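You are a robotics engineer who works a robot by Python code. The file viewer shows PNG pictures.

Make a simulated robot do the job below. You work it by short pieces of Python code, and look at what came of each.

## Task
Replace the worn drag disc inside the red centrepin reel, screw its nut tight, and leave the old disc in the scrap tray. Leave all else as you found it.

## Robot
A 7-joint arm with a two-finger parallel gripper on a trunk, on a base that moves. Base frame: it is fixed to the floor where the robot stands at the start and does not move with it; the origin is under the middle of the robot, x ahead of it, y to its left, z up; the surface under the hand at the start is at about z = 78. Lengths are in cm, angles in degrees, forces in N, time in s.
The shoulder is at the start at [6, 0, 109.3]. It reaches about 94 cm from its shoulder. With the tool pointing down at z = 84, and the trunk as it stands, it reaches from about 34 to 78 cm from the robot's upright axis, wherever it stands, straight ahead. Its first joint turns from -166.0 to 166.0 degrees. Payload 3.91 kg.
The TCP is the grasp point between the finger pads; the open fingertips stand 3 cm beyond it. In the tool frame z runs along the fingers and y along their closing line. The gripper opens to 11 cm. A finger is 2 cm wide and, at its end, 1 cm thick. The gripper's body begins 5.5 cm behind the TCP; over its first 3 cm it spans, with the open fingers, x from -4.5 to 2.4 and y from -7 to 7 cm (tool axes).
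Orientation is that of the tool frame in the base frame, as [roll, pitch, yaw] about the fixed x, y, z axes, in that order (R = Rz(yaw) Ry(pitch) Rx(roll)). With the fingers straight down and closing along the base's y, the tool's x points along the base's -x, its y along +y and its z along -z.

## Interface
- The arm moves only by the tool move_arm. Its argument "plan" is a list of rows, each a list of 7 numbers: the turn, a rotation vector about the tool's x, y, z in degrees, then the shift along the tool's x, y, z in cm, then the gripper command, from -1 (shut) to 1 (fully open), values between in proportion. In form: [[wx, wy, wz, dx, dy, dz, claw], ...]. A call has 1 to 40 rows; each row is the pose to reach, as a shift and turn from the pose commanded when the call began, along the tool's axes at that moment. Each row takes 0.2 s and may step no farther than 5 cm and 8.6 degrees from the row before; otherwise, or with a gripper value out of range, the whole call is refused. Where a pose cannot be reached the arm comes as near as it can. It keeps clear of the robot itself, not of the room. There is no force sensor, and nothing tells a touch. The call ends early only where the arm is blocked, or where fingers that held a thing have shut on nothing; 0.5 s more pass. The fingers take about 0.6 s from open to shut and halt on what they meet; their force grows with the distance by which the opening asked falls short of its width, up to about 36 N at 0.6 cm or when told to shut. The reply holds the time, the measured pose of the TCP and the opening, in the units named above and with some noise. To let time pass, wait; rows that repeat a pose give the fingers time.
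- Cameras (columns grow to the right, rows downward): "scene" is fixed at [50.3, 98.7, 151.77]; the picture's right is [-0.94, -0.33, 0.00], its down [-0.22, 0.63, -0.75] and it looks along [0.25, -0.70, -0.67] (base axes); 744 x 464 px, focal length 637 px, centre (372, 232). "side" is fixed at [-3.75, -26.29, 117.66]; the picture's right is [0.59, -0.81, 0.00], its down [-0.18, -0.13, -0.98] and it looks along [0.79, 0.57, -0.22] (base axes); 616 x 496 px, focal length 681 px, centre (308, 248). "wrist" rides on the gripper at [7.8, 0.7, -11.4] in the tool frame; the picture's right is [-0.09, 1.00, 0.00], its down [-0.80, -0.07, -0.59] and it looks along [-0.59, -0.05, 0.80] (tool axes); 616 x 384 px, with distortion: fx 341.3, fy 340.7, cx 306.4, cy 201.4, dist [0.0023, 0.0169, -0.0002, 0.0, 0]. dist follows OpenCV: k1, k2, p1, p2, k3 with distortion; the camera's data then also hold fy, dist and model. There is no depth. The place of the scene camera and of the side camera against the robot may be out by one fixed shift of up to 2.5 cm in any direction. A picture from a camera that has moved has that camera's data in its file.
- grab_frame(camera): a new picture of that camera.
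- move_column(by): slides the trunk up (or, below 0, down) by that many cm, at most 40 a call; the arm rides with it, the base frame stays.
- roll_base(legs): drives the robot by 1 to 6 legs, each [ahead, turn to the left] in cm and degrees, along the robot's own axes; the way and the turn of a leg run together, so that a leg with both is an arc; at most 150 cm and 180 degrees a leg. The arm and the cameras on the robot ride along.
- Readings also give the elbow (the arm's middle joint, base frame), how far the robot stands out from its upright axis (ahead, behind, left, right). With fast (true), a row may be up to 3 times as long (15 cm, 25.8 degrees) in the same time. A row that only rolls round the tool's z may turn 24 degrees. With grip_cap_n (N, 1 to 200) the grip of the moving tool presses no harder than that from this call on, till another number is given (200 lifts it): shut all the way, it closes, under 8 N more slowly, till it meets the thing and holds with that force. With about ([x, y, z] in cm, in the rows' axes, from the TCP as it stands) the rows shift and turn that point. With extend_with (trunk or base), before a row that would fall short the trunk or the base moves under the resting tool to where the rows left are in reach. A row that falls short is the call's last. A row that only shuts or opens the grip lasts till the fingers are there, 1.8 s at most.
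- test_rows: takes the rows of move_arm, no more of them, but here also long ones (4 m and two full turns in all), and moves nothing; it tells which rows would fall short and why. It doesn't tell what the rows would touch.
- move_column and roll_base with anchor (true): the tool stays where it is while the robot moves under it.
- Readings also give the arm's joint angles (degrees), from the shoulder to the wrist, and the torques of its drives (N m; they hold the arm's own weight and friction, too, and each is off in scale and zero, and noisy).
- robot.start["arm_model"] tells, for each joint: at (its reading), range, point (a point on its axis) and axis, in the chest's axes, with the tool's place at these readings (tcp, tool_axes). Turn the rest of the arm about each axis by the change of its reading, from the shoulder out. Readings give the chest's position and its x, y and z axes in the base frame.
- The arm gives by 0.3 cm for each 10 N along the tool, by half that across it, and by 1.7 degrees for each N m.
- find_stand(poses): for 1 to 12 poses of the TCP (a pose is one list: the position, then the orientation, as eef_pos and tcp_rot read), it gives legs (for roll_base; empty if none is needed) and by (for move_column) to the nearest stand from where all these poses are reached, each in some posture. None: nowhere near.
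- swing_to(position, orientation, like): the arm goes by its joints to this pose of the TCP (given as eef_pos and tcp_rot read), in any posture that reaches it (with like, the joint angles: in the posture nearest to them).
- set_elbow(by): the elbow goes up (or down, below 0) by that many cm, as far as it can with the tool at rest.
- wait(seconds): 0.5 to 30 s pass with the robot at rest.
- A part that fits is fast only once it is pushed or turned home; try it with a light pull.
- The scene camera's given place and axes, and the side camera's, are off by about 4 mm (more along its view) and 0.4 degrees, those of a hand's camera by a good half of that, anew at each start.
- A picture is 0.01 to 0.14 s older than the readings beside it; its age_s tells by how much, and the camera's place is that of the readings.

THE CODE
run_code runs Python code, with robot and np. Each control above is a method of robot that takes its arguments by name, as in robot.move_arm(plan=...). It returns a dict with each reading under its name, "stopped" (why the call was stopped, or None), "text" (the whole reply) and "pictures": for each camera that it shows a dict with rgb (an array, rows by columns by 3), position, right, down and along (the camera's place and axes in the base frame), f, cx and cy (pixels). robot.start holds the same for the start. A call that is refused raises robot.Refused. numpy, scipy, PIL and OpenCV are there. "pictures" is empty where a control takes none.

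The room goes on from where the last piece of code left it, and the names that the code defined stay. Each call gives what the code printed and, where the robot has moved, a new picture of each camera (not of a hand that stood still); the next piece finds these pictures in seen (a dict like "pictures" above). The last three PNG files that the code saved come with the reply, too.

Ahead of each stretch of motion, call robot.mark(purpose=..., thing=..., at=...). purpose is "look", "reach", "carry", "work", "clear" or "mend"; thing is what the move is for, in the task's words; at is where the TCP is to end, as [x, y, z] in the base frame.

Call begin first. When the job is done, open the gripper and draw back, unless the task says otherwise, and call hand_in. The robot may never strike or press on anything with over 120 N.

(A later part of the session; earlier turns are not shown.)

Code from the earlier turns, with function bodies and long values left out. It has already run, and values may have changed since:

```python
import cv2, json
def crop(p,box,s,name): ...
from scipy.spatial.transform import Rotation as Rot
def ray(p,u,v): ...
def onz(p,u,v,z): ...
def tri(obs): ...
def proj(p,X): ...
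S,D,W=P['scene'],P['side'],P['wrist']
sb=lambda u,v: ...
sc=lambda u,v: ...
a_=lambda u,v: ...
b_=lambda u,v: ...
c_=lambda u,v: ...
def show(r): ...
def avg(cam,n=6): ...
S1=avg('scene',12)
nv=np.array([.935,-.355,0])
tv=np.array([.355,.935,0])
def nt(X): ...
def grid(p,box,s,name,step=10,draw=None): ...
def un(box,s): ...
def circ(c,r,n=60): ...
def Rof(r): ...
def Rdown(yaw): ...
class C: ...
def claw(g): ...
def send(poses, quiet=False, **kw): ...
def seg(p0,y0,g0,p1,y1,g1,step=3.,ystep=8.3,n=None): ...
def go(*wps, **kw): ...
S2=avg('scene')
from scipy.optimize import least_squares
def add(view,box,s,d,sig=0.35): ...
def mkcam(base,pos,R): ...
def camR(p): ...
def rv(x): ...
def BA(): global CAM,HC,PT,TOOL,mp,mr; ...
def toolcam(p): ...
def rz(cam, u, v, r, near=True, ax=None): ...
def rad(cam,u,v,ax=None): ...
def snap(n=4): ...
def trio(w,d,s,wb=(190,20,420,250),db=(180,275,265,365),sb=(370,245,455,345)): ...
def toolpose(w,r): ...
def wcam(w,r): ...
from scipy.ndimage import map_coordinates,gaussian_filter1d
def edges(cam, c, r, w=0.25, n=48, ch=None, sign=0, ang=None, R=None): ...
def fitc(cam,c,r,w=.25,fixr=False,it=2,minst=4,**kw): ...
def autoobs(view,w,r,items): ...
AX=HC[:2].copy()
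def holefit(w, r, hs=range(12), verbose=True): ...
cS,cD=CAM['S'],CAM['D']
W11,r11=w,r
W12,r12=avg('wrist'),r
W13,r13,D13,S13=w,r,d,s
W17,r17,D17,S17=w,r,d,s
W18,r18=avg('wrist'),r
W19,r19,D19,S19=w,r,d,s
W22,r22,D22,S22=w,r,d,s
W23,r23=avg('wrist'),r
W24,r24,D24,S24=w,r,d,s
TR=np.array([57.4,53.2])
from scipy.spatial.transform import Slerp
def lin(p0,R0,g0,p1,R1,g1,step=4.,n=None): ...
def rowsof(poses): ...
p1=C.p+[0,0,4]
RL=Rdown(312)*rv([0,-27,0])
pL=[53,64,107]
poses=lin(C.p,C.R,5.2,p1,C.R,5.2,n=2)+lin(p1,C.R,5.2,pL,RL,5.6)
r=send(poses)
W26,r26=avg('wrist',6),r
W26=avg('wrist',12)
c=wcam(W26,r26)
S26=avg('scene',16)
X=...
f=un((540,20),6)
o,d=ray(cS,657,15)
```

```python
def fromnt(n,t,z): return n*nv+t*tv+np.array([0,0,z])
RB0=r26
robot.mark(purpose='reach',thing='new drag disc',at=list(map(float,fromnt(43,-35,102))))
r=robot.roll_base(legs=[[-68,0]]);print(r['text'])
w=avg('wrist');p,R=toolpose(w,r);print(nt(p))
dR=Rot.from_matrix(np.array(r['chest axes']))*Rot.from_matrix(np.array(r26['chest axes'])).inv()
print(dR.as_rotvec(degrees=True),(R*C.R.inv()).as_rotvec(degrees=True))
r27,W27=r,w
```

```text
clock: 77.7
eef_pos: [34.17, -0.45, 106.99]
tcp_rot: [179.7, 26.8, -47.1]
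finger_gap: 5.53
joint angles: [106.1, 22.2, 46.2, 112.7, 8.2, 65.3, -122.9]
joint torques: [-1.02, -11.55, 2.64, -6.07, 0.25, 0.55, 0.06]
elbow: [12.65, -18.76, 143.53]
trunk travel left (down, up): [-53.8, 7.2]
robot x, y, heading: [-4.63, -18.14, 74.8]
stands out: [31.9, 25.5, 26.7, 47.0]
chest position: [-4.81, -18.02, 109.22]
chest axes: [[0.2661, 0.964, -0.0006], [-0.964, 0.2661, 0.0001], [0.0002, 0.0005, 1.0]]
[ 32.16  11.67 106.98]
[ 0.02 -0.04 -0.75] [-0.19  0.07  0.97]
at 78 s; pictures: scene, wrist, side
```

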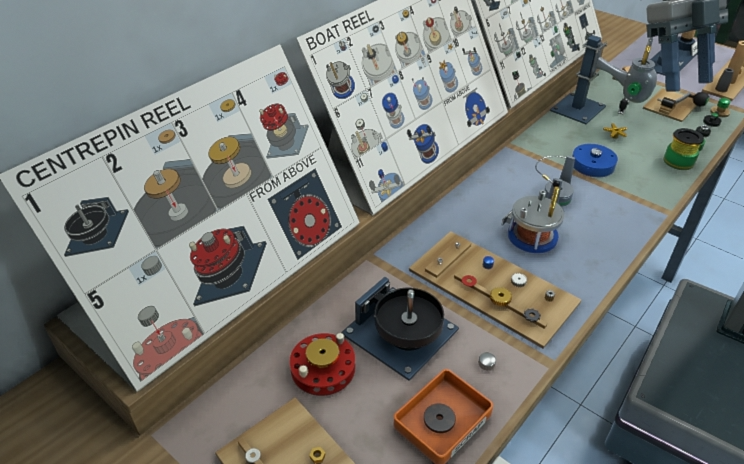

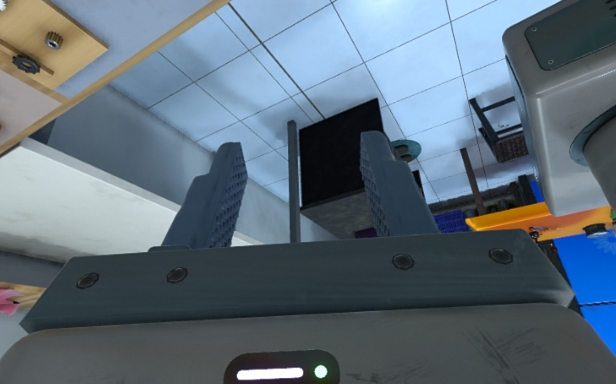

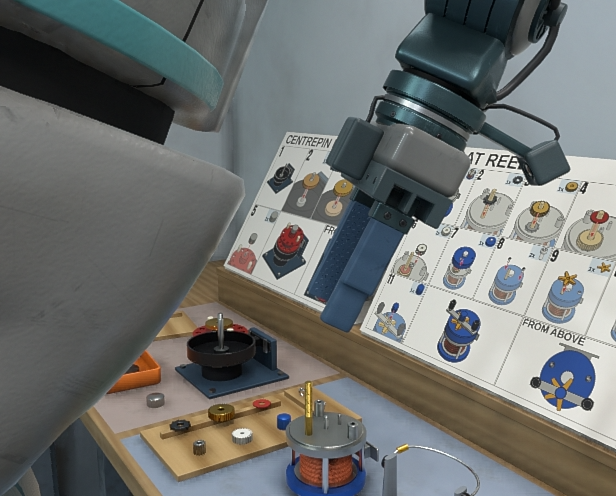

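```python
from scipy.interpolate import CubicSpline
C.p=p.copy();C.R=R
def spline(pts,R0,R1,g0,g1,n):
    pts=np.array(pts,float);u=np.r_[0,np.cumsum(np.linalg.norm(np.diff(pts,axis=0),axis=1))];cs=CubicSpline(u/u[-1],pts,bc_type='natural')
    sl=Slerp([0,1],Rot.concatenate([R0,R1]));return [(cs(k/n),sl(k/n),g0+(g1-g0)*k/n) for k in range(1,n+1)]
poses=spline([C.p,fromnt(36,-14,108),fromnt(39,-29,107),fromnt(46,-35.5,103)],C.R,Rdown(161),5.6,5.6,20)
print(np.array([nt(q[0]) for q in poses[::2]]));print(robot.test_rows(plan=rowsof(poses))['text'])
robot.mark(purpose='reach',thing='new drag disc',at=list(map(float,poses[-1][0])))
r=send(poses);C.yaw=161
W28,r28=avg('wrist',6),r;S28=avg('scene');grid(W28,(0,0,616,300),2,'a.png');grid(S28,(540,0,744,150),6,'b.png')
```

```text
[[ 32.62   9.2  107.09]
 [ 33.53   4.23 107.3 ]
 [ 34.38  -0.79 107.52]
 [ 35.14  -5.91 107.72]
 [ 35.75 -11.16 107.91]
 [ 36.2  -16.58 108.07]
 [ 36.75 -21.97 108.06]
 [ 37.97 -26.89 107.54]
 [ 40.43 -30.9  106.21]
 [ 44.02 -34.07 104.15]]
every row is in reach
t 82.2 stop None pos [30.28, -49.56, 103.18] err [-0.13 -0.04  0.18] rerr [0.16 0.16 0.1 ] gap 5.53 
   q [125.5, 26.0, 3.8, 101.2, -2.1, 53.1, -27.4] tq [-0.78, -16.89, 0.15, -6.65, -0.06, -0.03, 0.0]
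at 82 s; pictures: scene, wrist, side, a.png, b.png
```

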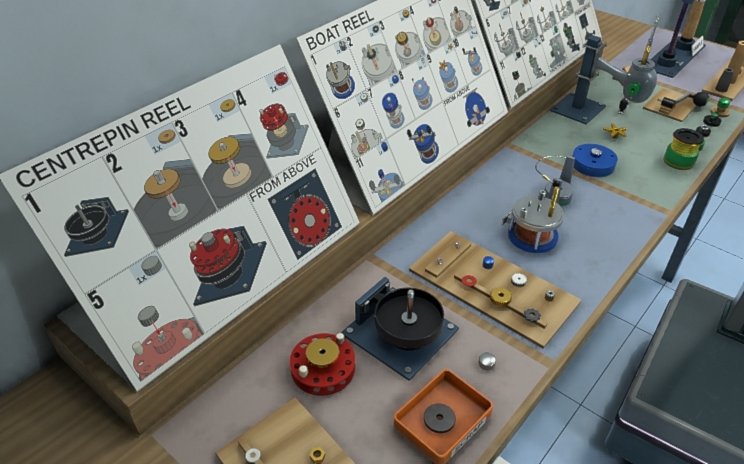

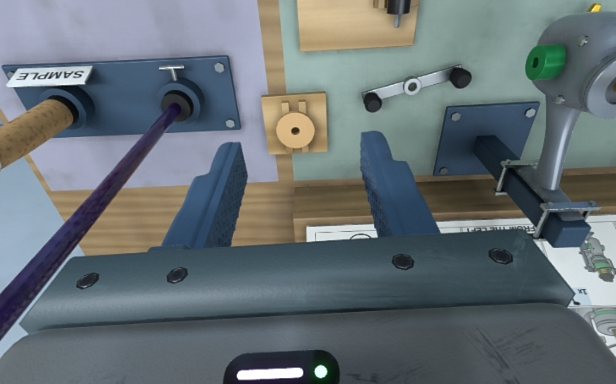

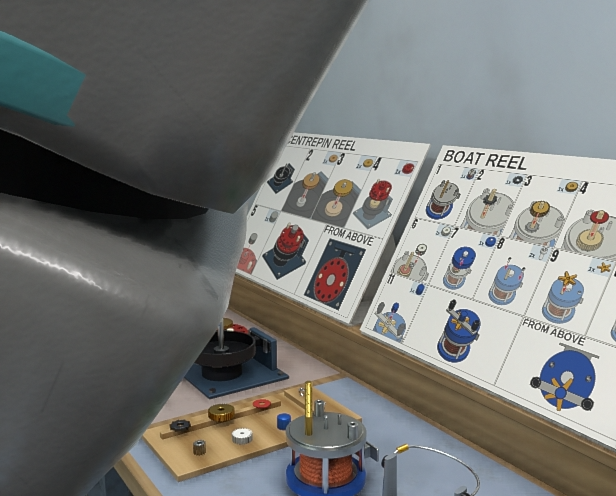

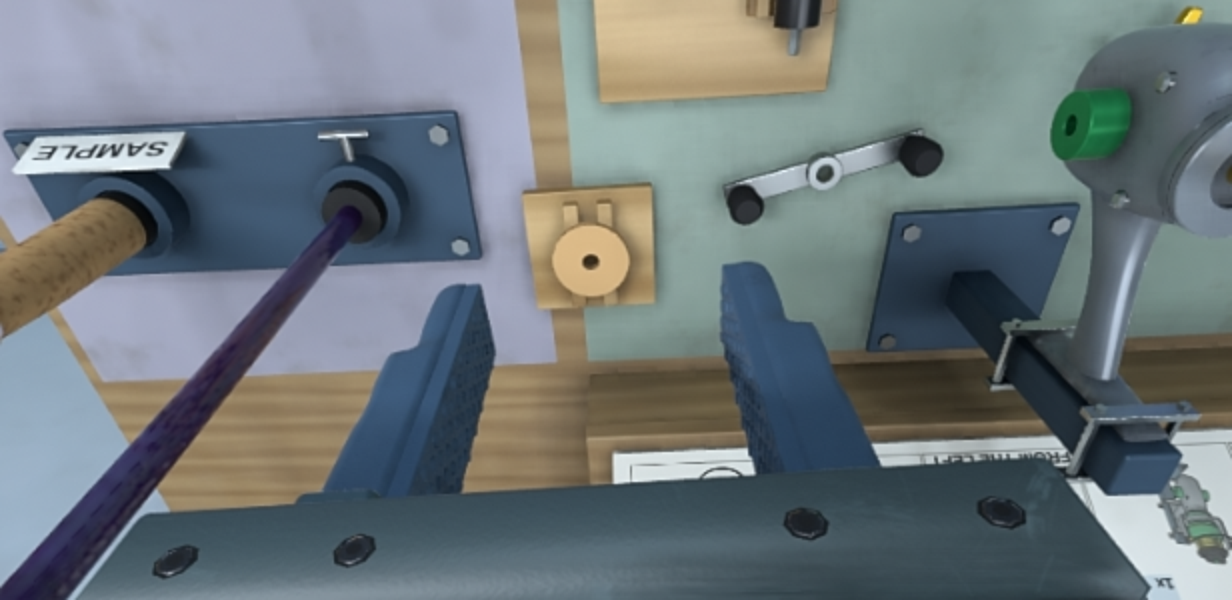

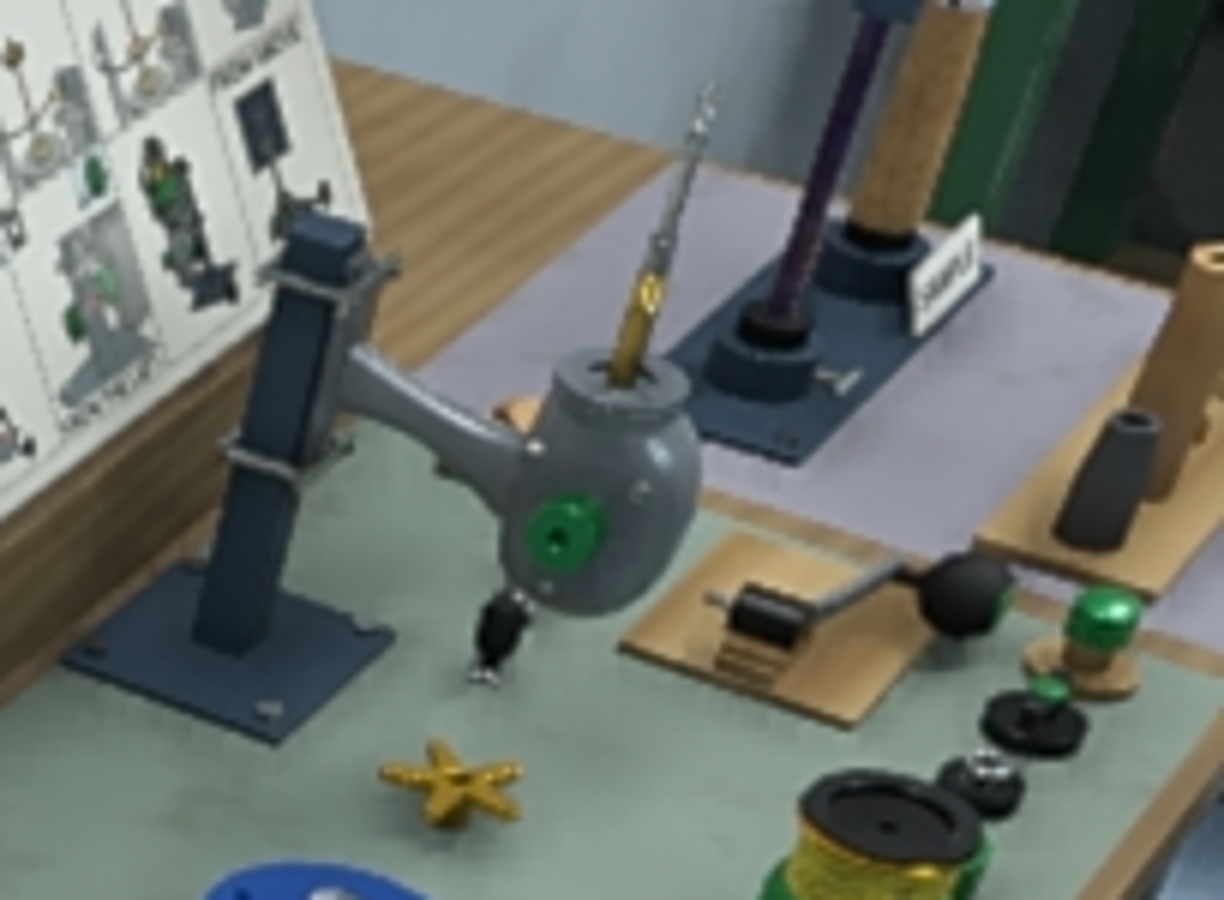

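```python
c=wcam(W28,r28)
X=onz(c,295,130.5,79.5);cc,rr,ni,q=fitc(c,X,2.08,w=.3);print(cc,nt(cc),rr,ni)
ch,rh,ni,q=fitc(c,X,.47,w=.25);print('hole',ch,rh,ni)
a,b=onz(c,302,102,79),onz(c,305.5,153,79);print('rail dir',np.degrees(np.arctan2(*(b-a)[1::-1])))
print('rod',nt(onz(c,175,106,81.5)),'sheet edge',nt(onz(c,330,225,84.8)))
ND=cc.copy()
robot.mark(purpose='reach',thing='new drag disc',at=[*ND[:2],83.5])
r=go(dict(p=[ND[0]-1.5,ND[1]+.8,91],yaw=159.5,n=4),dict(p=[*ND[:2],87],n=1),dict(p=[*ND[:2],83.4],gap=5.3,n=2))
w=avg('wrist',6);W29,r29=w,r;p=toolpose(w,r)[0];print(p);c=wcam(w,r)
cc,rr,ni,q=fitc(c,ND,2.08,w=.4,it=3);print(cc,rr,ni,cc-p)
ch,rh,ni,q2=fitc(c,cc,.47,w=.2);print('hole',ch,rh,ni)
grid(w,(180,20,430,250),4,'a.png',draw=[(q,(0,255,0)),(q2,(0,255,0))])
```

```text
[ 37.36 -53.68  79.5 ] [ 53.99 -36.93  79.5 ] 2.1120874332708177 47
hole [ 37.36 -53.69  79.5 ] 0.45313211800047415 48
rail dir -20.38293008429234
rod [ 49.82 -48.57  81.5 ] sheet edge [ 63.42 -33.47  84.8 ]
t 84.1 stop None pos [37.41, -53.75, 83.38] err [ 0.05 -0.07 -0.02] rerr [-0.01 -0.32  0.  ] gap 5.2 
   q [121.9, 53.9, 2.6, 86.9, -3.0, 39.2, -23.0] tq [-0.96, -22.53, -0.02, -5.21, -0.11, -0.03, 0.03]
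[ 37.46 -53.8   83.32]
[ 37.47 -53.73  79.5 ] 2.1562311756950847 47 [ 0.01  0.07 -3.82]
hole [ 37.47 -53.73  79.5 ] 0.46550900502904413 48
at 84 s; pictures: scene, wrist, side, a.png
```

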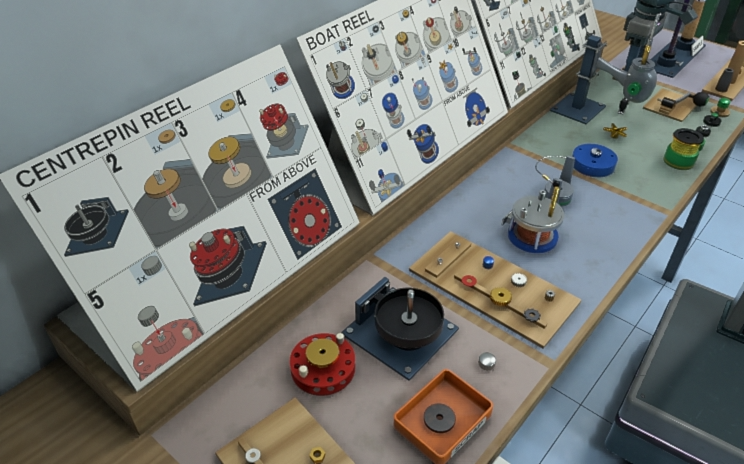

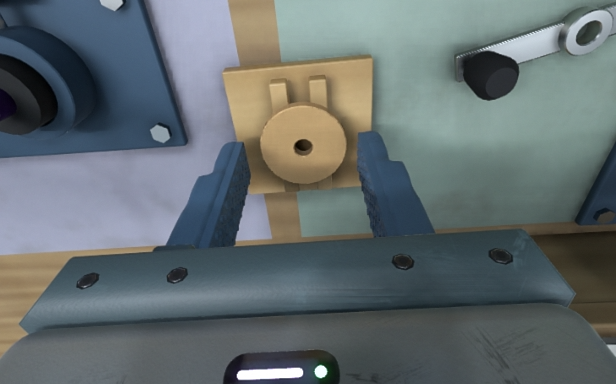

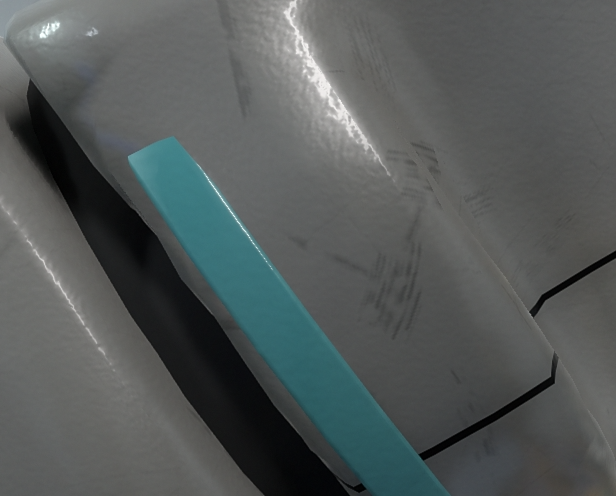

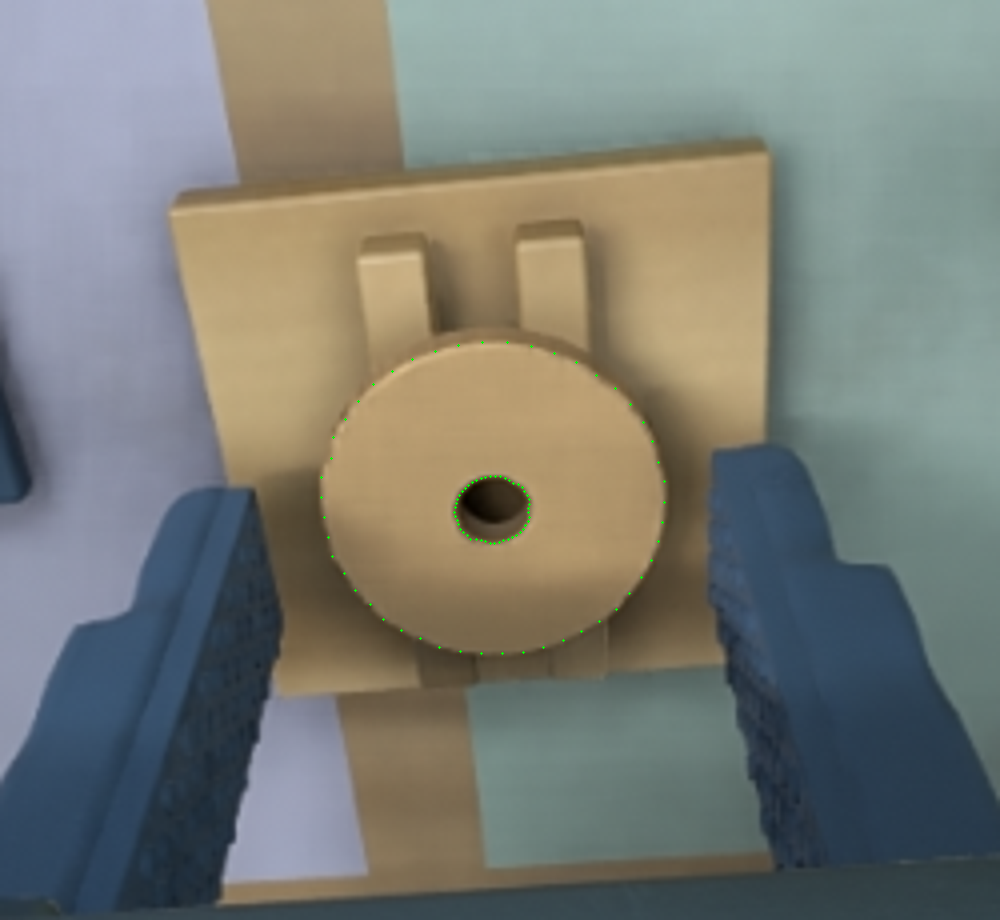

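```python
cc,rr,ni,q=fitc(c,onz(c,*proj(c,cc),80.02),2.08,w=.2);print(cc,rr,ni,cc-p)
robot.mark(purpose='reach',thing='new drag disc',at=[*cc[:2],82.35])
r=go(dict(d=[*(cc-p)[:2],82.33-p[2]],gap=4.9,n=2),dict(gap=0,n=1))
W30,r30=avg('wrist',6),r;p=toolpose(W30,r)[0];print(p)
def inhand(w,r0,z0,**kw):
    # centre (tool axes) of a held round part's top face; its depth from the known radius
    c=toolcam(w);z=z0;cc=np.array([0,0,z0],float)
    for k in range(2):
        cc,rr,ni,q=fitc(c,cc,r0,**kw);cc=mp+(cc-mp)*r0/rr
    return cc,ni,q
cc,ni,q=inhand(W30,2.085,2.35,w=.25);print('in hand',cc,ni,'old',inhand(W24,2.085,2.4,w=.15,minst=1.5)[:2])
grid(W30,(180,20,430,250),4,'a.png',draw=[(q,(0,255,0))])
```

```text
[ 37.23 -53.61  80.02] 2.083507866526793 47 [-0.23  0.19 -3.3 ]
t 85.7 stop None pos [37.03, -53.6, 82.49] err [-0.1  -0.11  0.08] rerr [ 0.02 -0.22  0.  ] gap 4.08 
   q [122.0, 54.5, 2.5, 87.6, -3.0, 37.9, -23.1] tq [-0.63, -21.7, 0.38, -5.65, -0.02, 0.04, -0.02]
[ 37.12 -53.61  82.41]
Traceback (most recent call last):
  File "code39", line 12, in <module>
    cc,ni,q=inhand(W30,2.085,2.35,w=.25);print('in hand',cc,ni,'old',inhand(W24,2.085,2.4,w=.15,minst=1.5)[:2])
            ~~~~~~^^^^^^^^^^^^^^^^^^^^^^
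TypeError: inhand() got multiple values for argument 'w'
at 86 s; pictures: scene, wrist, side
```

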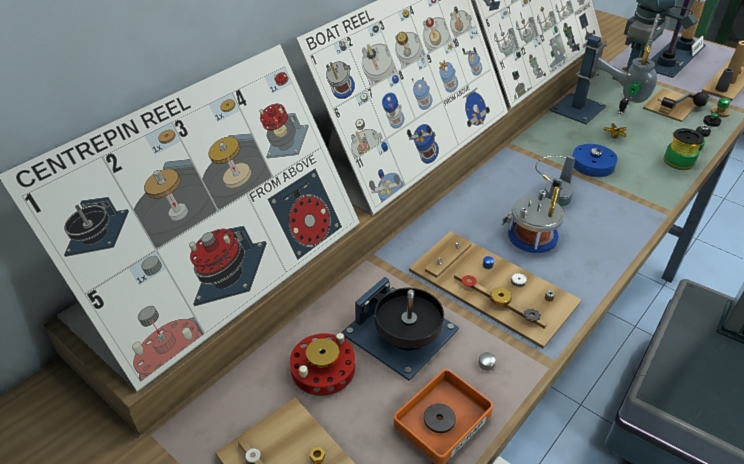

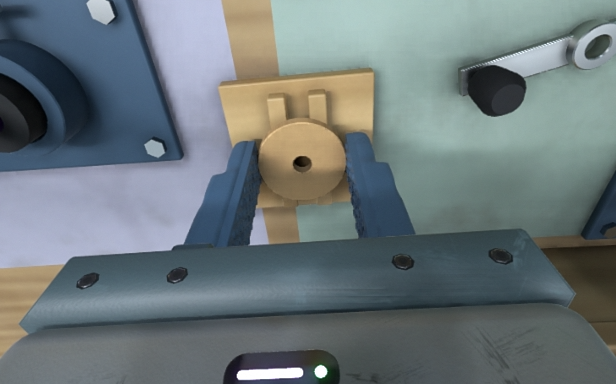

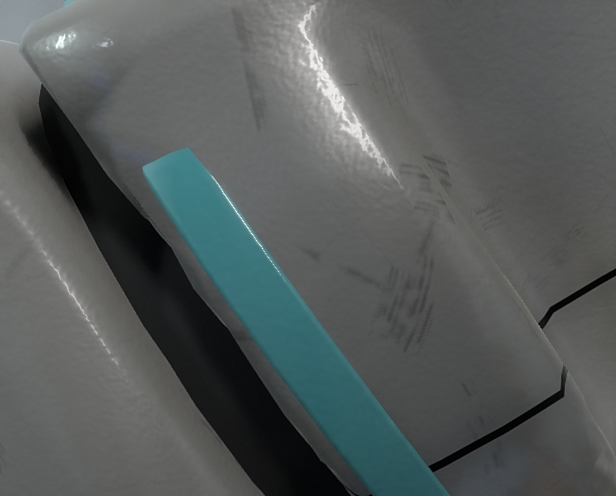

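```python
def inhand(pic,r0,z0,**kw):
    c=toolcam(pic);cc=np.array([0,0,z0],float)
    for k in range(2):
        cc,rr,ni,q=fitc(c,cc,r0,**kw);cc=mp+(cc-mp)*r0/rr
    return cc,ni,q
print('in hand',inhand(W30,2.085,2.35,w=.25)[:2],'old',inhand(W24,2.085,2.4,w=.15,minst=1.5)[:2])
robot.mark(purpose='carry',thing='new drag disc',at=[*AX,92])
r=go(dict(d=[0,0,1],n=1),dict(d=[-.3,.2,3],n=1),dict(p=fromnt(49,-35.5,100),yaw=165,step=4),dict(p=fromnt(41,-31,108.5),yaw=188,step=4))
w=avg('wrist');print('in hand',inhand(w,2.085,2.35,w=.25)[:2],r['elbow']);r31=r;W31=w
if r['finger_gap']>3.8 and not r['stopped']:
    r=robot.roll_base(legs=[[66,0]]);print(r['text'])
    W32,r32=avg('wrist'),r;p,R=toolpose(W32,r);print(nt(p),(R*C.R.inv()).as_rotvec(degrees=True))
```

```text
in hand (array([-0.1,  0. ,  2.4]), 42) old (array([-0.3 , -0.  ,  2.61]), 34)
t 88.2 stop None pos [27.28, -43.52, 108.63] err [-0.05  0.02  0.13] rerr [-0.01  0.1   0.2 ] gap 4.08 
   q [129.1, 13.4, 10.1, 110.3, -2.7, 56.6, -51.4] tq [-0.97, -12.96, -0.33, -7.18, -0.04, 0.21, 0.04]
in hand (array([-0.05, -0.01,  2.3 ]), 33) [4.56, -21.95, 145.25]
clock: 91.8
eef_pos: [45.09, 20.18, 108.7]
tcp_rot: [179.9, 0.0, -172.6]
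finger_gap: 4.08
joint angles: [129.0, 13.4, 10.0, 110.1, -2.7, 56.6, -51.3]
joint torques: [-0.12, -11.93, 0.29, -6.46, 0.07, 0.24, -0.05]
elbow: [22.53, 42.01, 145.24]
trunk travel left (down, up): [-53.7, 7.3]
robot x, y, heading: [13.47, 46.11, 73.9]
stands out: [25.4, 25.7, 26.7, 43.4]
chest position: [13.33, 46.12, 109.09]
chest axes: [[0.2777, 0.9607, -0.0002], [-0.9607, 0.2777, 0.0], [0.0001, 0.0002, 1.0]]
[ 35.03  34.85 108.62] [ 0.02 -0.05 -0.59]
at 92 s; pictures: scene, wrist, side
```

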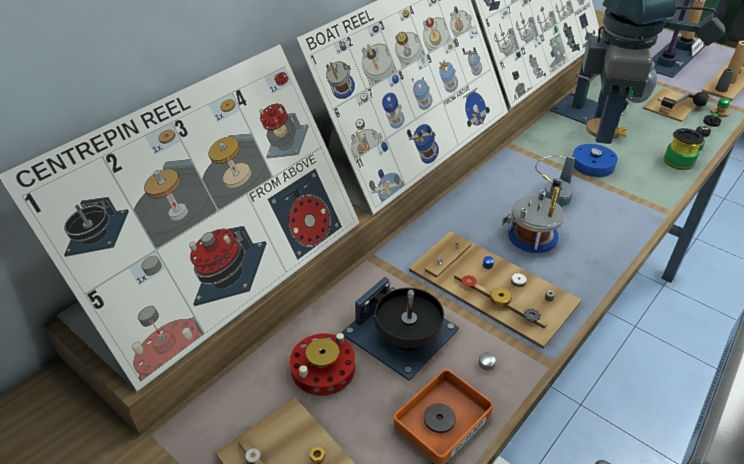

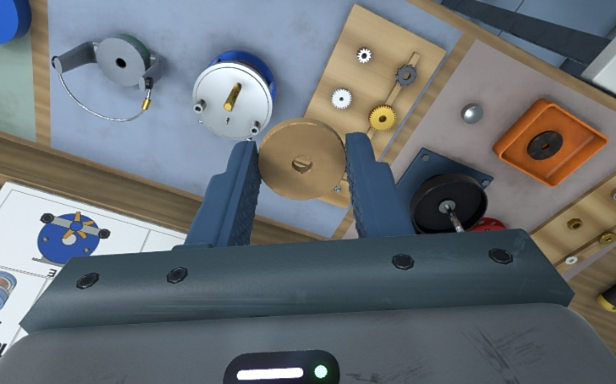

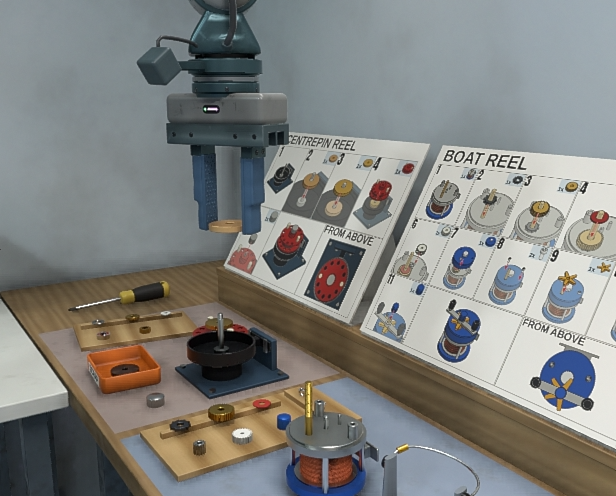

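```python
C.p=p-np.array([0,0,.05]);C.R=R;C.yaw=187.4
poses=spline([C.p,[57,32.5,100.5],[64,39.7,94.3],[*AX,92.2]],C.R,Rdown(250),0,0,9)+[(np.array([*AX,91.2]),Rdown(250),0)]
robot.mark(purpose='carry',thing='new drag disc',at=[*AX,91.2])
r=send(poses);C.yaw=250
w,d,s=snap(8);W33,r33,D33,S33=w,r,d,s;print(toolpose(w,r)[0]);trio(w,d,s,wb=(160,0,430,250),db=(185,290,260,370),sb=(375,255,445,345))
```

```text
t 94.5 stop None pos [64.96, 41.0, 91.37] err [-0.15  0.15  0.17] rerr [0.26 0.12 0.1 ] gap 4.08 
   q [102.6, 40.1, 21.9, 103.3, -21.3, 40.8, -65.2] tq [-1.02, -18.78, 2.36, -5.5, 0.04, 0.15, 0.0]
[65.02 40.94 91.27]
at 94 s; pictures: scene, wrist, side, a.png, b.png, c.png
```

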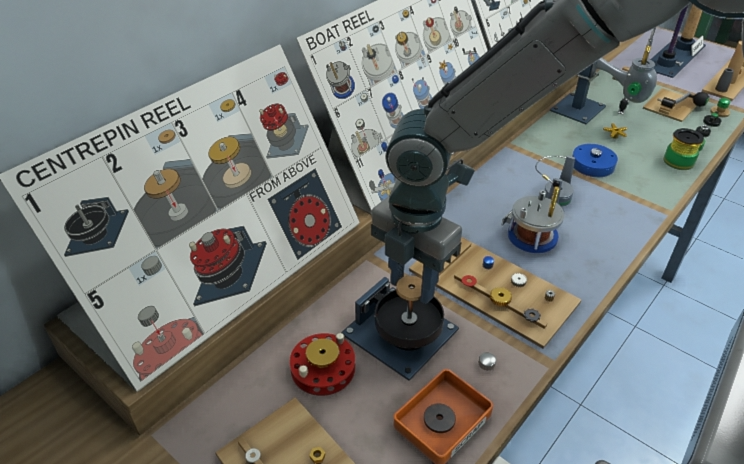

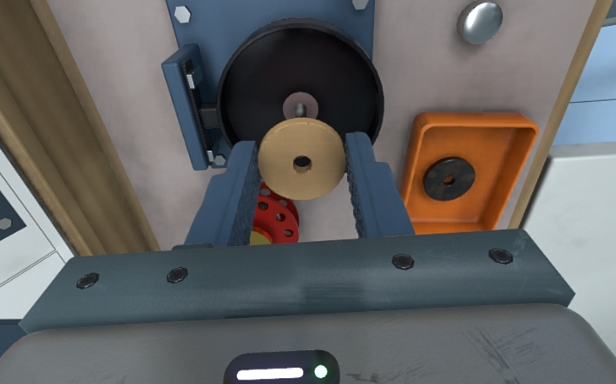

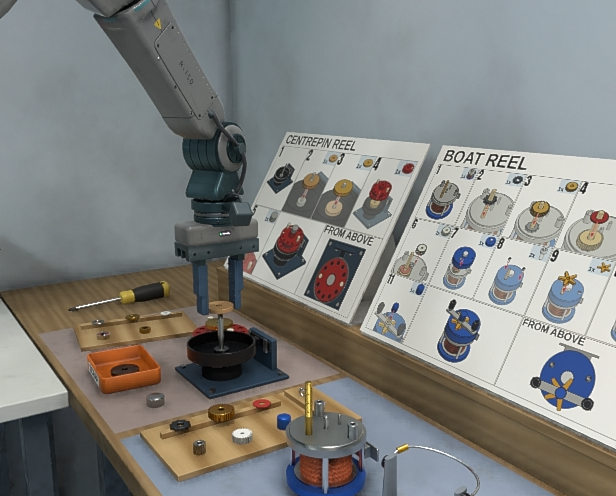

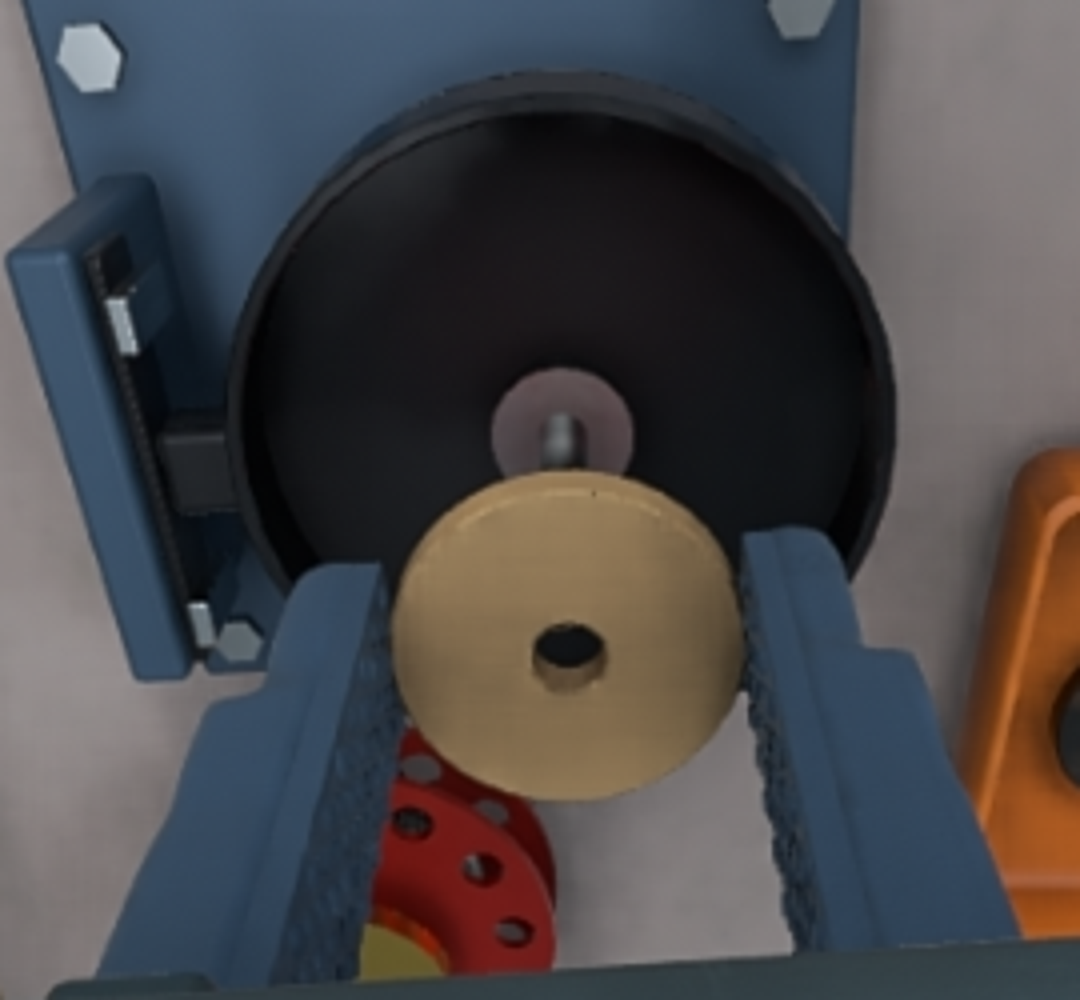

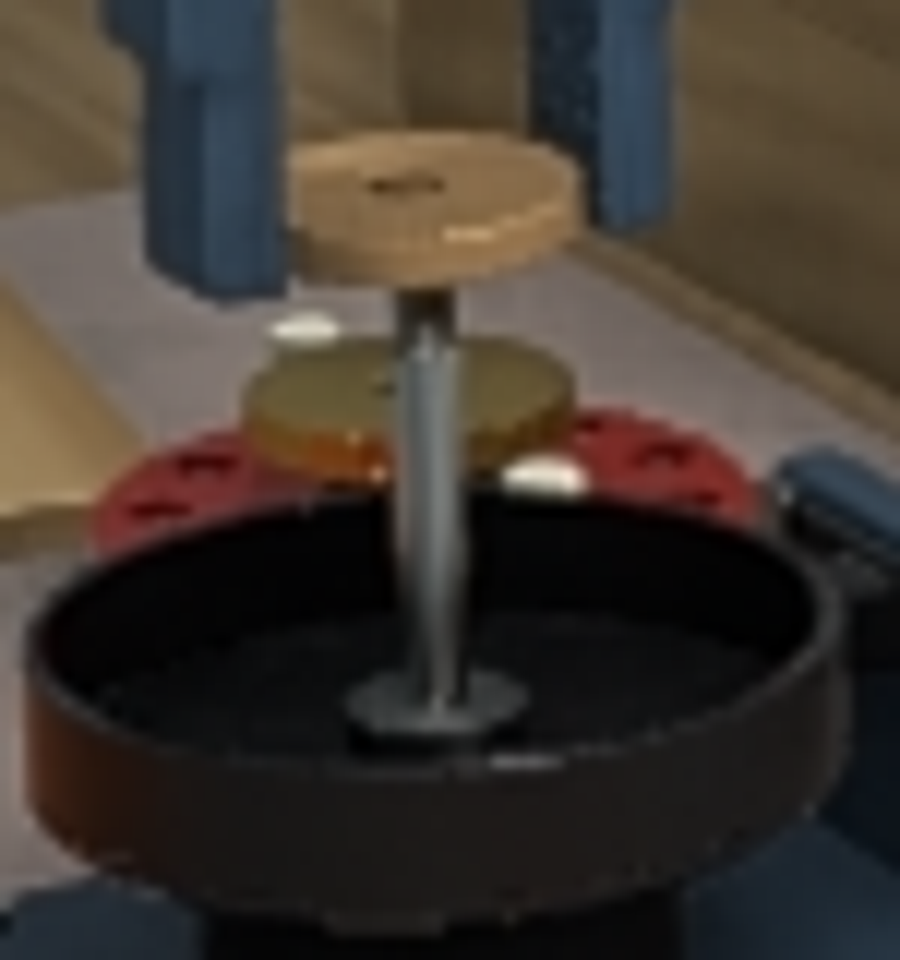

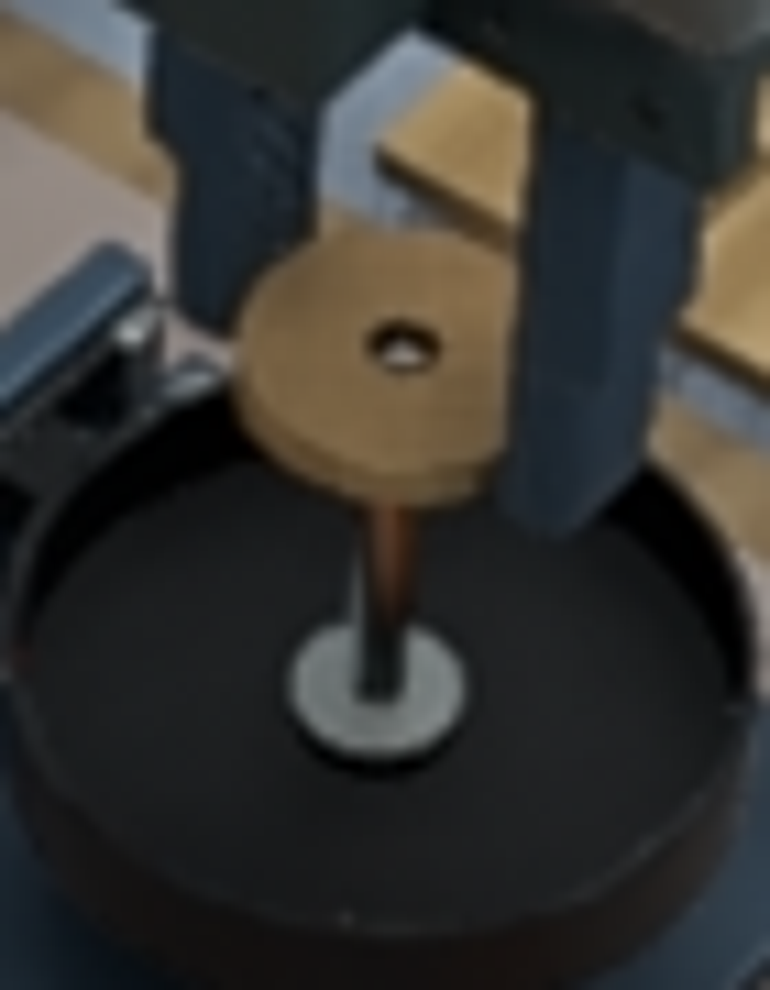

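```python
def ortho(cam,X,h,res=.02):
    g=np.arange(-h,h+1e-9,res);xx,yy=np.meshgrid(g,g);q=proj(cam,np.stack([X[0]+xx.ravel(),X[1]+yy.ravel(),np.full(xx.size,X[2])],1))
    im=cam['rgb'].astype(float).mean(2);v=map_coordinates(im,[q[:,1],q[:,0]],order=3,mode='nearest')
    return v.reshape(xx.shape).astype(np.float32),q
def match(ref,cam,X,h=.65,srch=.4):
    a,qa=ortho(ref,X,h);b,qb=ortho(cam,X,h+srch);q=ortho(cam,X,h*.7,res=.1)[1]
    if q.min()<-2: return None
    m=cv2.matchTemplate(b,a,cv2.TM_CCOEFF_NORMED);j,i=np.unravel_index(m.argmax(),m.shape)
    if not(0<i<m.shape[1]-1 and 0<j<m.shape[0]-1) or m.max()<.8: return None
    di=(m[j,i-1]-m[j,i+1])/(2*(m[j,i-1]-2*m[j,i]+m[j,i+1]));dj=(m[j-1,i]-m[j+1,i])/(2*(m[j-1,i]-2*m[j,i]+m[j+1,i]))
    return proj(cam,X+np.array([(i+di)*.02-srch,(j+dj)*.02-srch,0])),m.max()
ref=wcam(W17,r17);c33=wcam(W33,r33);f=un((160,0),4)
LM={'b1':onz(ref,374.5,13.5,78.72),'b3':onz(ref,160,27.5,78.72)}
LM['clamp']=tri([(ref,166.5,112),(c33,*f(122,325))])[0]
LM['brk']=tri([(ref,135,95),(c33,*f(22,268))])[0]
print(LM)
LM['clamp']=onz(ref,166.5,112,83.2);LM['brk']=onz(ref,135,95,83.3)
V={'17':(W17,r17),'18':(W18,r18),'22':(W22,r22),'23':(W23,r23),'11':(W11,r11),'12':(W12,r12),'19':(W19,r19),'24':(W24,r24),'13':(W13,r13),'33':(W33,r33)}
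NUT3=np.array([53.15,41.95,78.98])
for k,(w,r_) in V.items():
    c=wcam(w,r_);out=[]
    for n,X in LM.items():
        m=match(ref,c,X);out.append(n+(' -' if m is None else ' %s %.2f'%((onz(c,*m[0],X[2])-X)[:2],m[1])))
    cc,rr,ni,q=fitc(c,[*AX,83.35],4.68,w=.2,ch=[1,1,1],sign=1,ang=(165,335),it=3,minst=5);out.append('rim %s %.3f %d'%(cc[:2]-AX,rr,ni))
    cc,rr,ni,q2=fitc(c,NUT3,1.18,w=.25,it=3);out.append('nut %s %.3f %d'%(cc[:2]-NUT3[:2],rr,ni))
    print(k,' | '.join(out))
grid(W33,(150,0,520,200),3,'a.png',draw=[(q,(0,255,0)),(q2,(0,255,0)),(proj(c,list(LM.values())),(255,0,0))])
print(inhand(W33,2.085,2.35,w=.15,ang=(60,300))[:2])
```

```text
{'b1': array([59.59, 37.53, 78.72]), 'b3': array([69.84, 33.54, 78.72]), 'clamp': array([69.8 , 36.45, 83.48]), 'brk': array([70.61, 35.27, 83.38])}
17 b1 [0. 0.] 1.00 | b3 [-0.  0.] 1.00 | clamp [0. 0.] 1.00 | brk [-0. -0.] 1.00 | rim [0.05 0.07] 4.784 48 | nut [-0.11 -0.07] 1.162 44
18 b1 [-0.02  0.02] 0.99 | b3 [-0.06  0.02] 0.99 | clamp [-0.06 -0.  ] 0.99 | brk [-0.07  0.  ] 1.00 | rim [0.02 0.07] 4.777 48 | nut [-0.12 -0.04] 1.160 46
22 b1 [-0.05 -0.03] 0.99 | b3 [-0.09 -0.01] 0.99 | clamp [-0.1  -0.02] 0.99 | brk [-0.13 -0.04] 1.00 | rim [-0.02  0.03] 4.775 48 | nut [-0.14 -0.11] 1.165 46
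23 b1 [-0.02  0.03] 0.99 | b3 [-0.04  0.02] 0.99 | clamp [-0.04  0.02] 0.99 | brk [-0.05  0.01] 1.00 | rim [0.01 0.08] 4.773 47 | nut [-0.12 -0.03] 1.167 44
11 b1 - | b3 [-0.08 -0.02] 0.99 | clamp [-0.09 -0.03] 0.98 | brk [-0.07 -0.02] 1.00 | rim [-0.01  0.02] 4.772 38 | nut [-0.12 -0.13] 1.160 47
12 b1 - | b3 [-0.07  0.02] 0.99 | clamp [-0.08 -0.  ] 0.99 | brk [-0.06  0.02] 1.00 | rim [0.01 0.07] 4.784 38 | nut [-0.11 -0.08] 1.161 45
19 b1 - | b3 [-0.05  0.06] 0.99 | clamp [-0.05  0.06] 0.98 | brk [-0.03  0.06] 1.00 | rim [-0.01  0.03] 4.717 48 | nut [-0.13 -0.04] 1.164 45
24 b1 - | b3 [0.02 0.02] 0.99 | clamp [0.02 0.02] 0.98 | brk [0.05 0.03] 0.99 | rim [0.05 0.03] 4.735 48 | nut [-0.09 -0.04] 1.166 39
13 b1 - | b3 [0.01 0.01] 0.97 | clamp [ 0.02 -0.02] 0.97 | brk [ 0.05 -0.  ] 0.99 | rim [ 0.1 -0. ] 4.737 40 | nut [-0.01 -0.1 ] 1.151 37
33 b1 - | b3 [-0.03  0.02] 0.99 | clamp [-0.02  0.02] 0.98 | brk [0.   0.02] 1.00 | rim [0.02 0.01] 4.723 47 | nut [-0.1  -0.06] 1.155 42
(array([-0.23, -0.01,  2.53]), 45)
at 94 s; pictures: a.png
```

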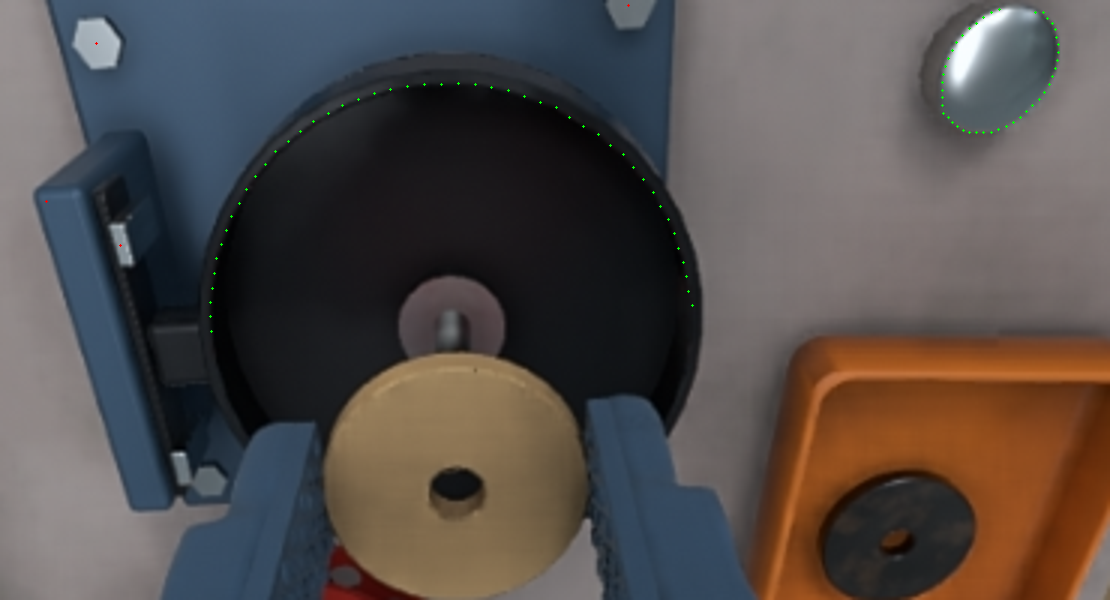

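```python
LM['clamp']=onz(ref,166.5,112,83.45);LM['brk']=onz(ref,135,95,83.4)
def measure(w,r_):
    c=wcam(w,r_);ob={}
    for n,X in LM.items():
        m=match(ref,c,X)
        if m is not None: ob[n]=m[0]
    try:
        cc,rr,ni,q=fitc(c,NUT3-[.11,.07,0],1.16,w=.25,it=3)
        if ni>34 and NUTHERE: ob['nut']=proj(c,cc)
    except Exception: pass
    cc,rr,ni,q=fitc(c,[*AX,83.5],4.7,w=.2,ch=[1,1,1],sign=1,ang=(175,325),it=3,minst=5,n=24)
    X=np.array([onz(c,*a,83.5) for a in q]);rim=q[np.abs(np.linalg.norm(X[:,:2]-cc[:2],axis=1)-rr)<.04]
    return ob,rim
NUTHERE=True
M={k:measure(*v) for k,v in V.items()}
for k,box,sx,uv in[('17',(180,20),4,(486,742)),('18',(180,20),4,(485,801)),('22',(180,20),4,(491,851)),('11',(190,20),4,(443,626)),('12',(140,0),3,(488,531))]: M[k][0]['tip']=np.array(un(box,sx)(*uv))
for k in('24','33'):
    c=wcam(*V[k]);cc,rr,ni,q=fitc(c,[*AX,82.32],1.12,w=.2,ch=[1,1,1],sign=-1,ang=(140,360));M[k][0]['col']=proj(c,cc);print('collar',cc,rr,ni)
def viewcam(w,r_,x):
    p0,R0=toolpose(w,r_);R=rv(x[3:6])*R0;p=p0+x[:3];return mkcam(w,p+R.apply(mp),R*mr),p,R
def rays(c,q):
    K=np.array([[c['f'],0,c['cx']],[0,c['fy'],c['cy']],[0,0,1]]);u=cv2.undistortPoints(np.array(q,float)[:,None],K,np.array(c['dist'],float))[:,0]
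    return c['along']+u[:,:1]*c['right']+u[:,1:]*c['down']
def vres(c,m,pts,rim,x):
    out=[x[:3]/.05,x[3:6]/.08]+[(proj(c,pts[n])-uv)/(.5 if n=='tip' else .25) for n,uv in m[0].items()]
    if len(m[1]):
        d=rays(c,m[1]);X=c['position']+d*((rim[2]-c['position'][2])/d[:,2])[:,None];out.append((np.linalg.norm(X[:,:2]-rim[:2],axis=1)-rim[3])/.03)
    return np.concatenate(out)
names=['b1','b3','clamp','brk','nut','tip','col'];ks=list(V)
def resall(x):
    pts={n:x[3*i:3*i+3] for i,n in enumerate(names)};rim=x[21:25]
    out=[[(pts['tip'][2]-87.7)/.1,(pts['col'][2]-82.32)/.1],(pts['tip'][:2]-pts['col'][:2])/.02,(pts['tip'][:2]-rim[:2])/.04]
    for i,k in enumerate(ks): y=x[25+6*i:31+6*i];out.append(vres(viewcam(*V[k],y)[0],M[k],pts,rim,y))
    return np.concatenate(out)
x0=np.concatenate([*LM.values(),NUT3,[*AX,87.7],[*AX,82.32],[*AX,83.5,4.7],np.zeros(6*len(ks))])
so=least_squares(resall,x0,loss='soft_l1');LP={n:so.x[3*i:3*i+3] for i,n in enumerate(names)};RIM=so.x[21:25]
print(LP,RIM,np.sqrt(np.mean(so.fun**2)))
def locate(w,r_,m=None):
    m=m or measure(w,r_);s=least_squares(lambda y:vres(viewcam(w,r_,y)[0],m,LP,RIM,y),np.zeros(6),loss='soft_l1');return viewcam(w,r_,s.x)
def axis_in_tool(p,R,zt):
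    a=R.inv().apply(LP['tip']-p);d=R.inv().apply([0,0,1]);return a+d*(zt-a[2])/d[2]
for k in ks:
    c,p,R=locate(*V[k],M[k]);print(k,p,'axis in tool',axis_in_tool(p,R,2.9))
c,p,R=locate(W33,r33,M['33'])
H,e=tri([(c,*un((160,0),4)(569,657)),(cD,*un((185,290),12)(410,190)),(cS,*un((375,255),11)(402,345))]);print('hole',H,e,R.inv().apply(H-p))
for z in(2.35,2.4,2.45): print(z,fitc(toolcam(W33),[0,0,z],2.085,w=.15,ang=(60,300))[:3],fitc(toolcam(W30),[-.1,0,z],.45,w=.15)[:3])
c24,p24,R24=locate(W24,r24,M['24']);print('old',onz(toolcam(W24),*un((180,20),4)(490,580),2.43))
```

```text
collar [65.18 40.93 82.32] 1.1075504546901334 48
collar [65.15 40.91 82.32] 1.1046254907810726 48
{'b1': array([59.57, 37.57, 78.53]), 'b3': array([69.72, 33.55, 78.92]), 'clamp': array([69.89, 36.5 , 83.24]), 'brk': array([70.71, 35.3 , 83.14]), 'nut': array([53.  , 41.92, 78.88]), 'tip': array([65.11, 40.88, 87.72]), 'col': array([65.11, 40.88, 82.37])} [65.1  40.83 83.48  4.72] 0.4138965473228985
17 [65.16 40.9  86.64] axis in tool [0.03 0.04 2.9 ]
18 [65.14 40.84 85.84] axis in tool [-0.03  0.05  2.9 ]
22 [65.15 40.71 85.33] axis in tool [-0.15  0.11  2.9 ]
23 [65.14 40.83 85.28] axis in tool [-0.05  0.05  2.9 ]
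11 [65.09 40.85 88.98] axis in tool [-0.05 -0.03  2.9 ]
12 [65.17 40.85 88.83] axis in tool [-0.01  0.06  2.9 ]
19 [65.14 40.89 91.41] axis in tool [0.01 0.03 2.9 ]
24 [65.27 40.88 91.17] axis in tool [0.04 0.15 2.9 ]
13 [65.12 40.83 94.32] axis in tool [-0.05  0.02  2.9 ]
33 [65.   40.93 91.26] axis in tool [ 0.01 -0.13  2.9 ]
hole [65.03 40.98 88.86] [0.07, 0.06, 0.03] [-0.05 -0.02  2.4 ]
2.35 (array([-0.12,  0.  ,  2.35]), np.float64(2.0594080869389884), 46) (array([-0.08,  0.02,  2.35]), np.float64(0.44205449852499773), 48)
2.4 (array([-0.15,  0.  ,  2.4 ]), np.float64(2.067778150820315), 45) (array([-0.11,  0.02,  2.4 ]), np.float64(0.44338854643702524), 48)
2.45 (array([-0.17, -0.  ,  2.45]), np.float64(2.0785181504283843), 44) (array([-0.14,  0.02,  2.45]), np.float64(0.44530864772274253), 48)
old [-0.18  0.03  2.43]
at 94 s; pictures: none, as the robot has not moved
```

```python
def off(w,r_,h,zt=2.9):
    c,p,R=locate(w,r_);a=axis_in_tool(p,R,zt);d=R.apply([a[0]-h[0],a[1]-h[1],0]);print('tool',p,'cmd',C.p,'needed shift',d[:2],'tilt',(R*Rdown(C.yaw).inv()).as_rotvec(degrees=True));return d[:2],p,R
HD=(-.10,.015)
d,p,R=off(W33,r33,HD)
robot.mark(purpose='carry',thing='new drag disc',at=[*AX,85.3])
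r=go(dict(d=[*d,-.4],n=2))
w=avg('wrist',6);d,p,R=off(w,r,HD)
if np.linalg.norm(d)<.09:
    r=go(dict(d=[*(d*.6),-.15],n=1),dict(d=[0,0,-.55],n=2))
    w=avg('wrist',6);d,p,R=off(w,r,HD)
W34,r34=w,r;trio(w,avg('side'),avg('scene'),wb=(160,0,430,250),db=(185,290,260,370),sb=(375,255,445,345))
```

```text
tool [65.   40.93 91.26] cmd [65.11 40.85 91.2 ] needed shift [ 0.1  -0.16] tilt [ 0.16 -0.01  0.05]
t 95.1 stop None pos [65.13, 40.71, 90.97] err [-0.08  0.02  0.17] rerr [0.26 0.12 0.1 ] gap 4.08 
   q [102.6, 40.8, 21.7, 102.9, -21.5, 40.5, -65.3] tq [-0.76, -18.31, 2.04, -4.95, -0.17, -0.04, 0.04]
tool [65.17 40.72 90.83] cmd [65.21 40.69 90.8 ] needed shift [-0.08  0.05] tilt [0.14 0.02 0.08]
at 95 s; pictures: scene, wrist, side, a.png, b.png, c.png
```

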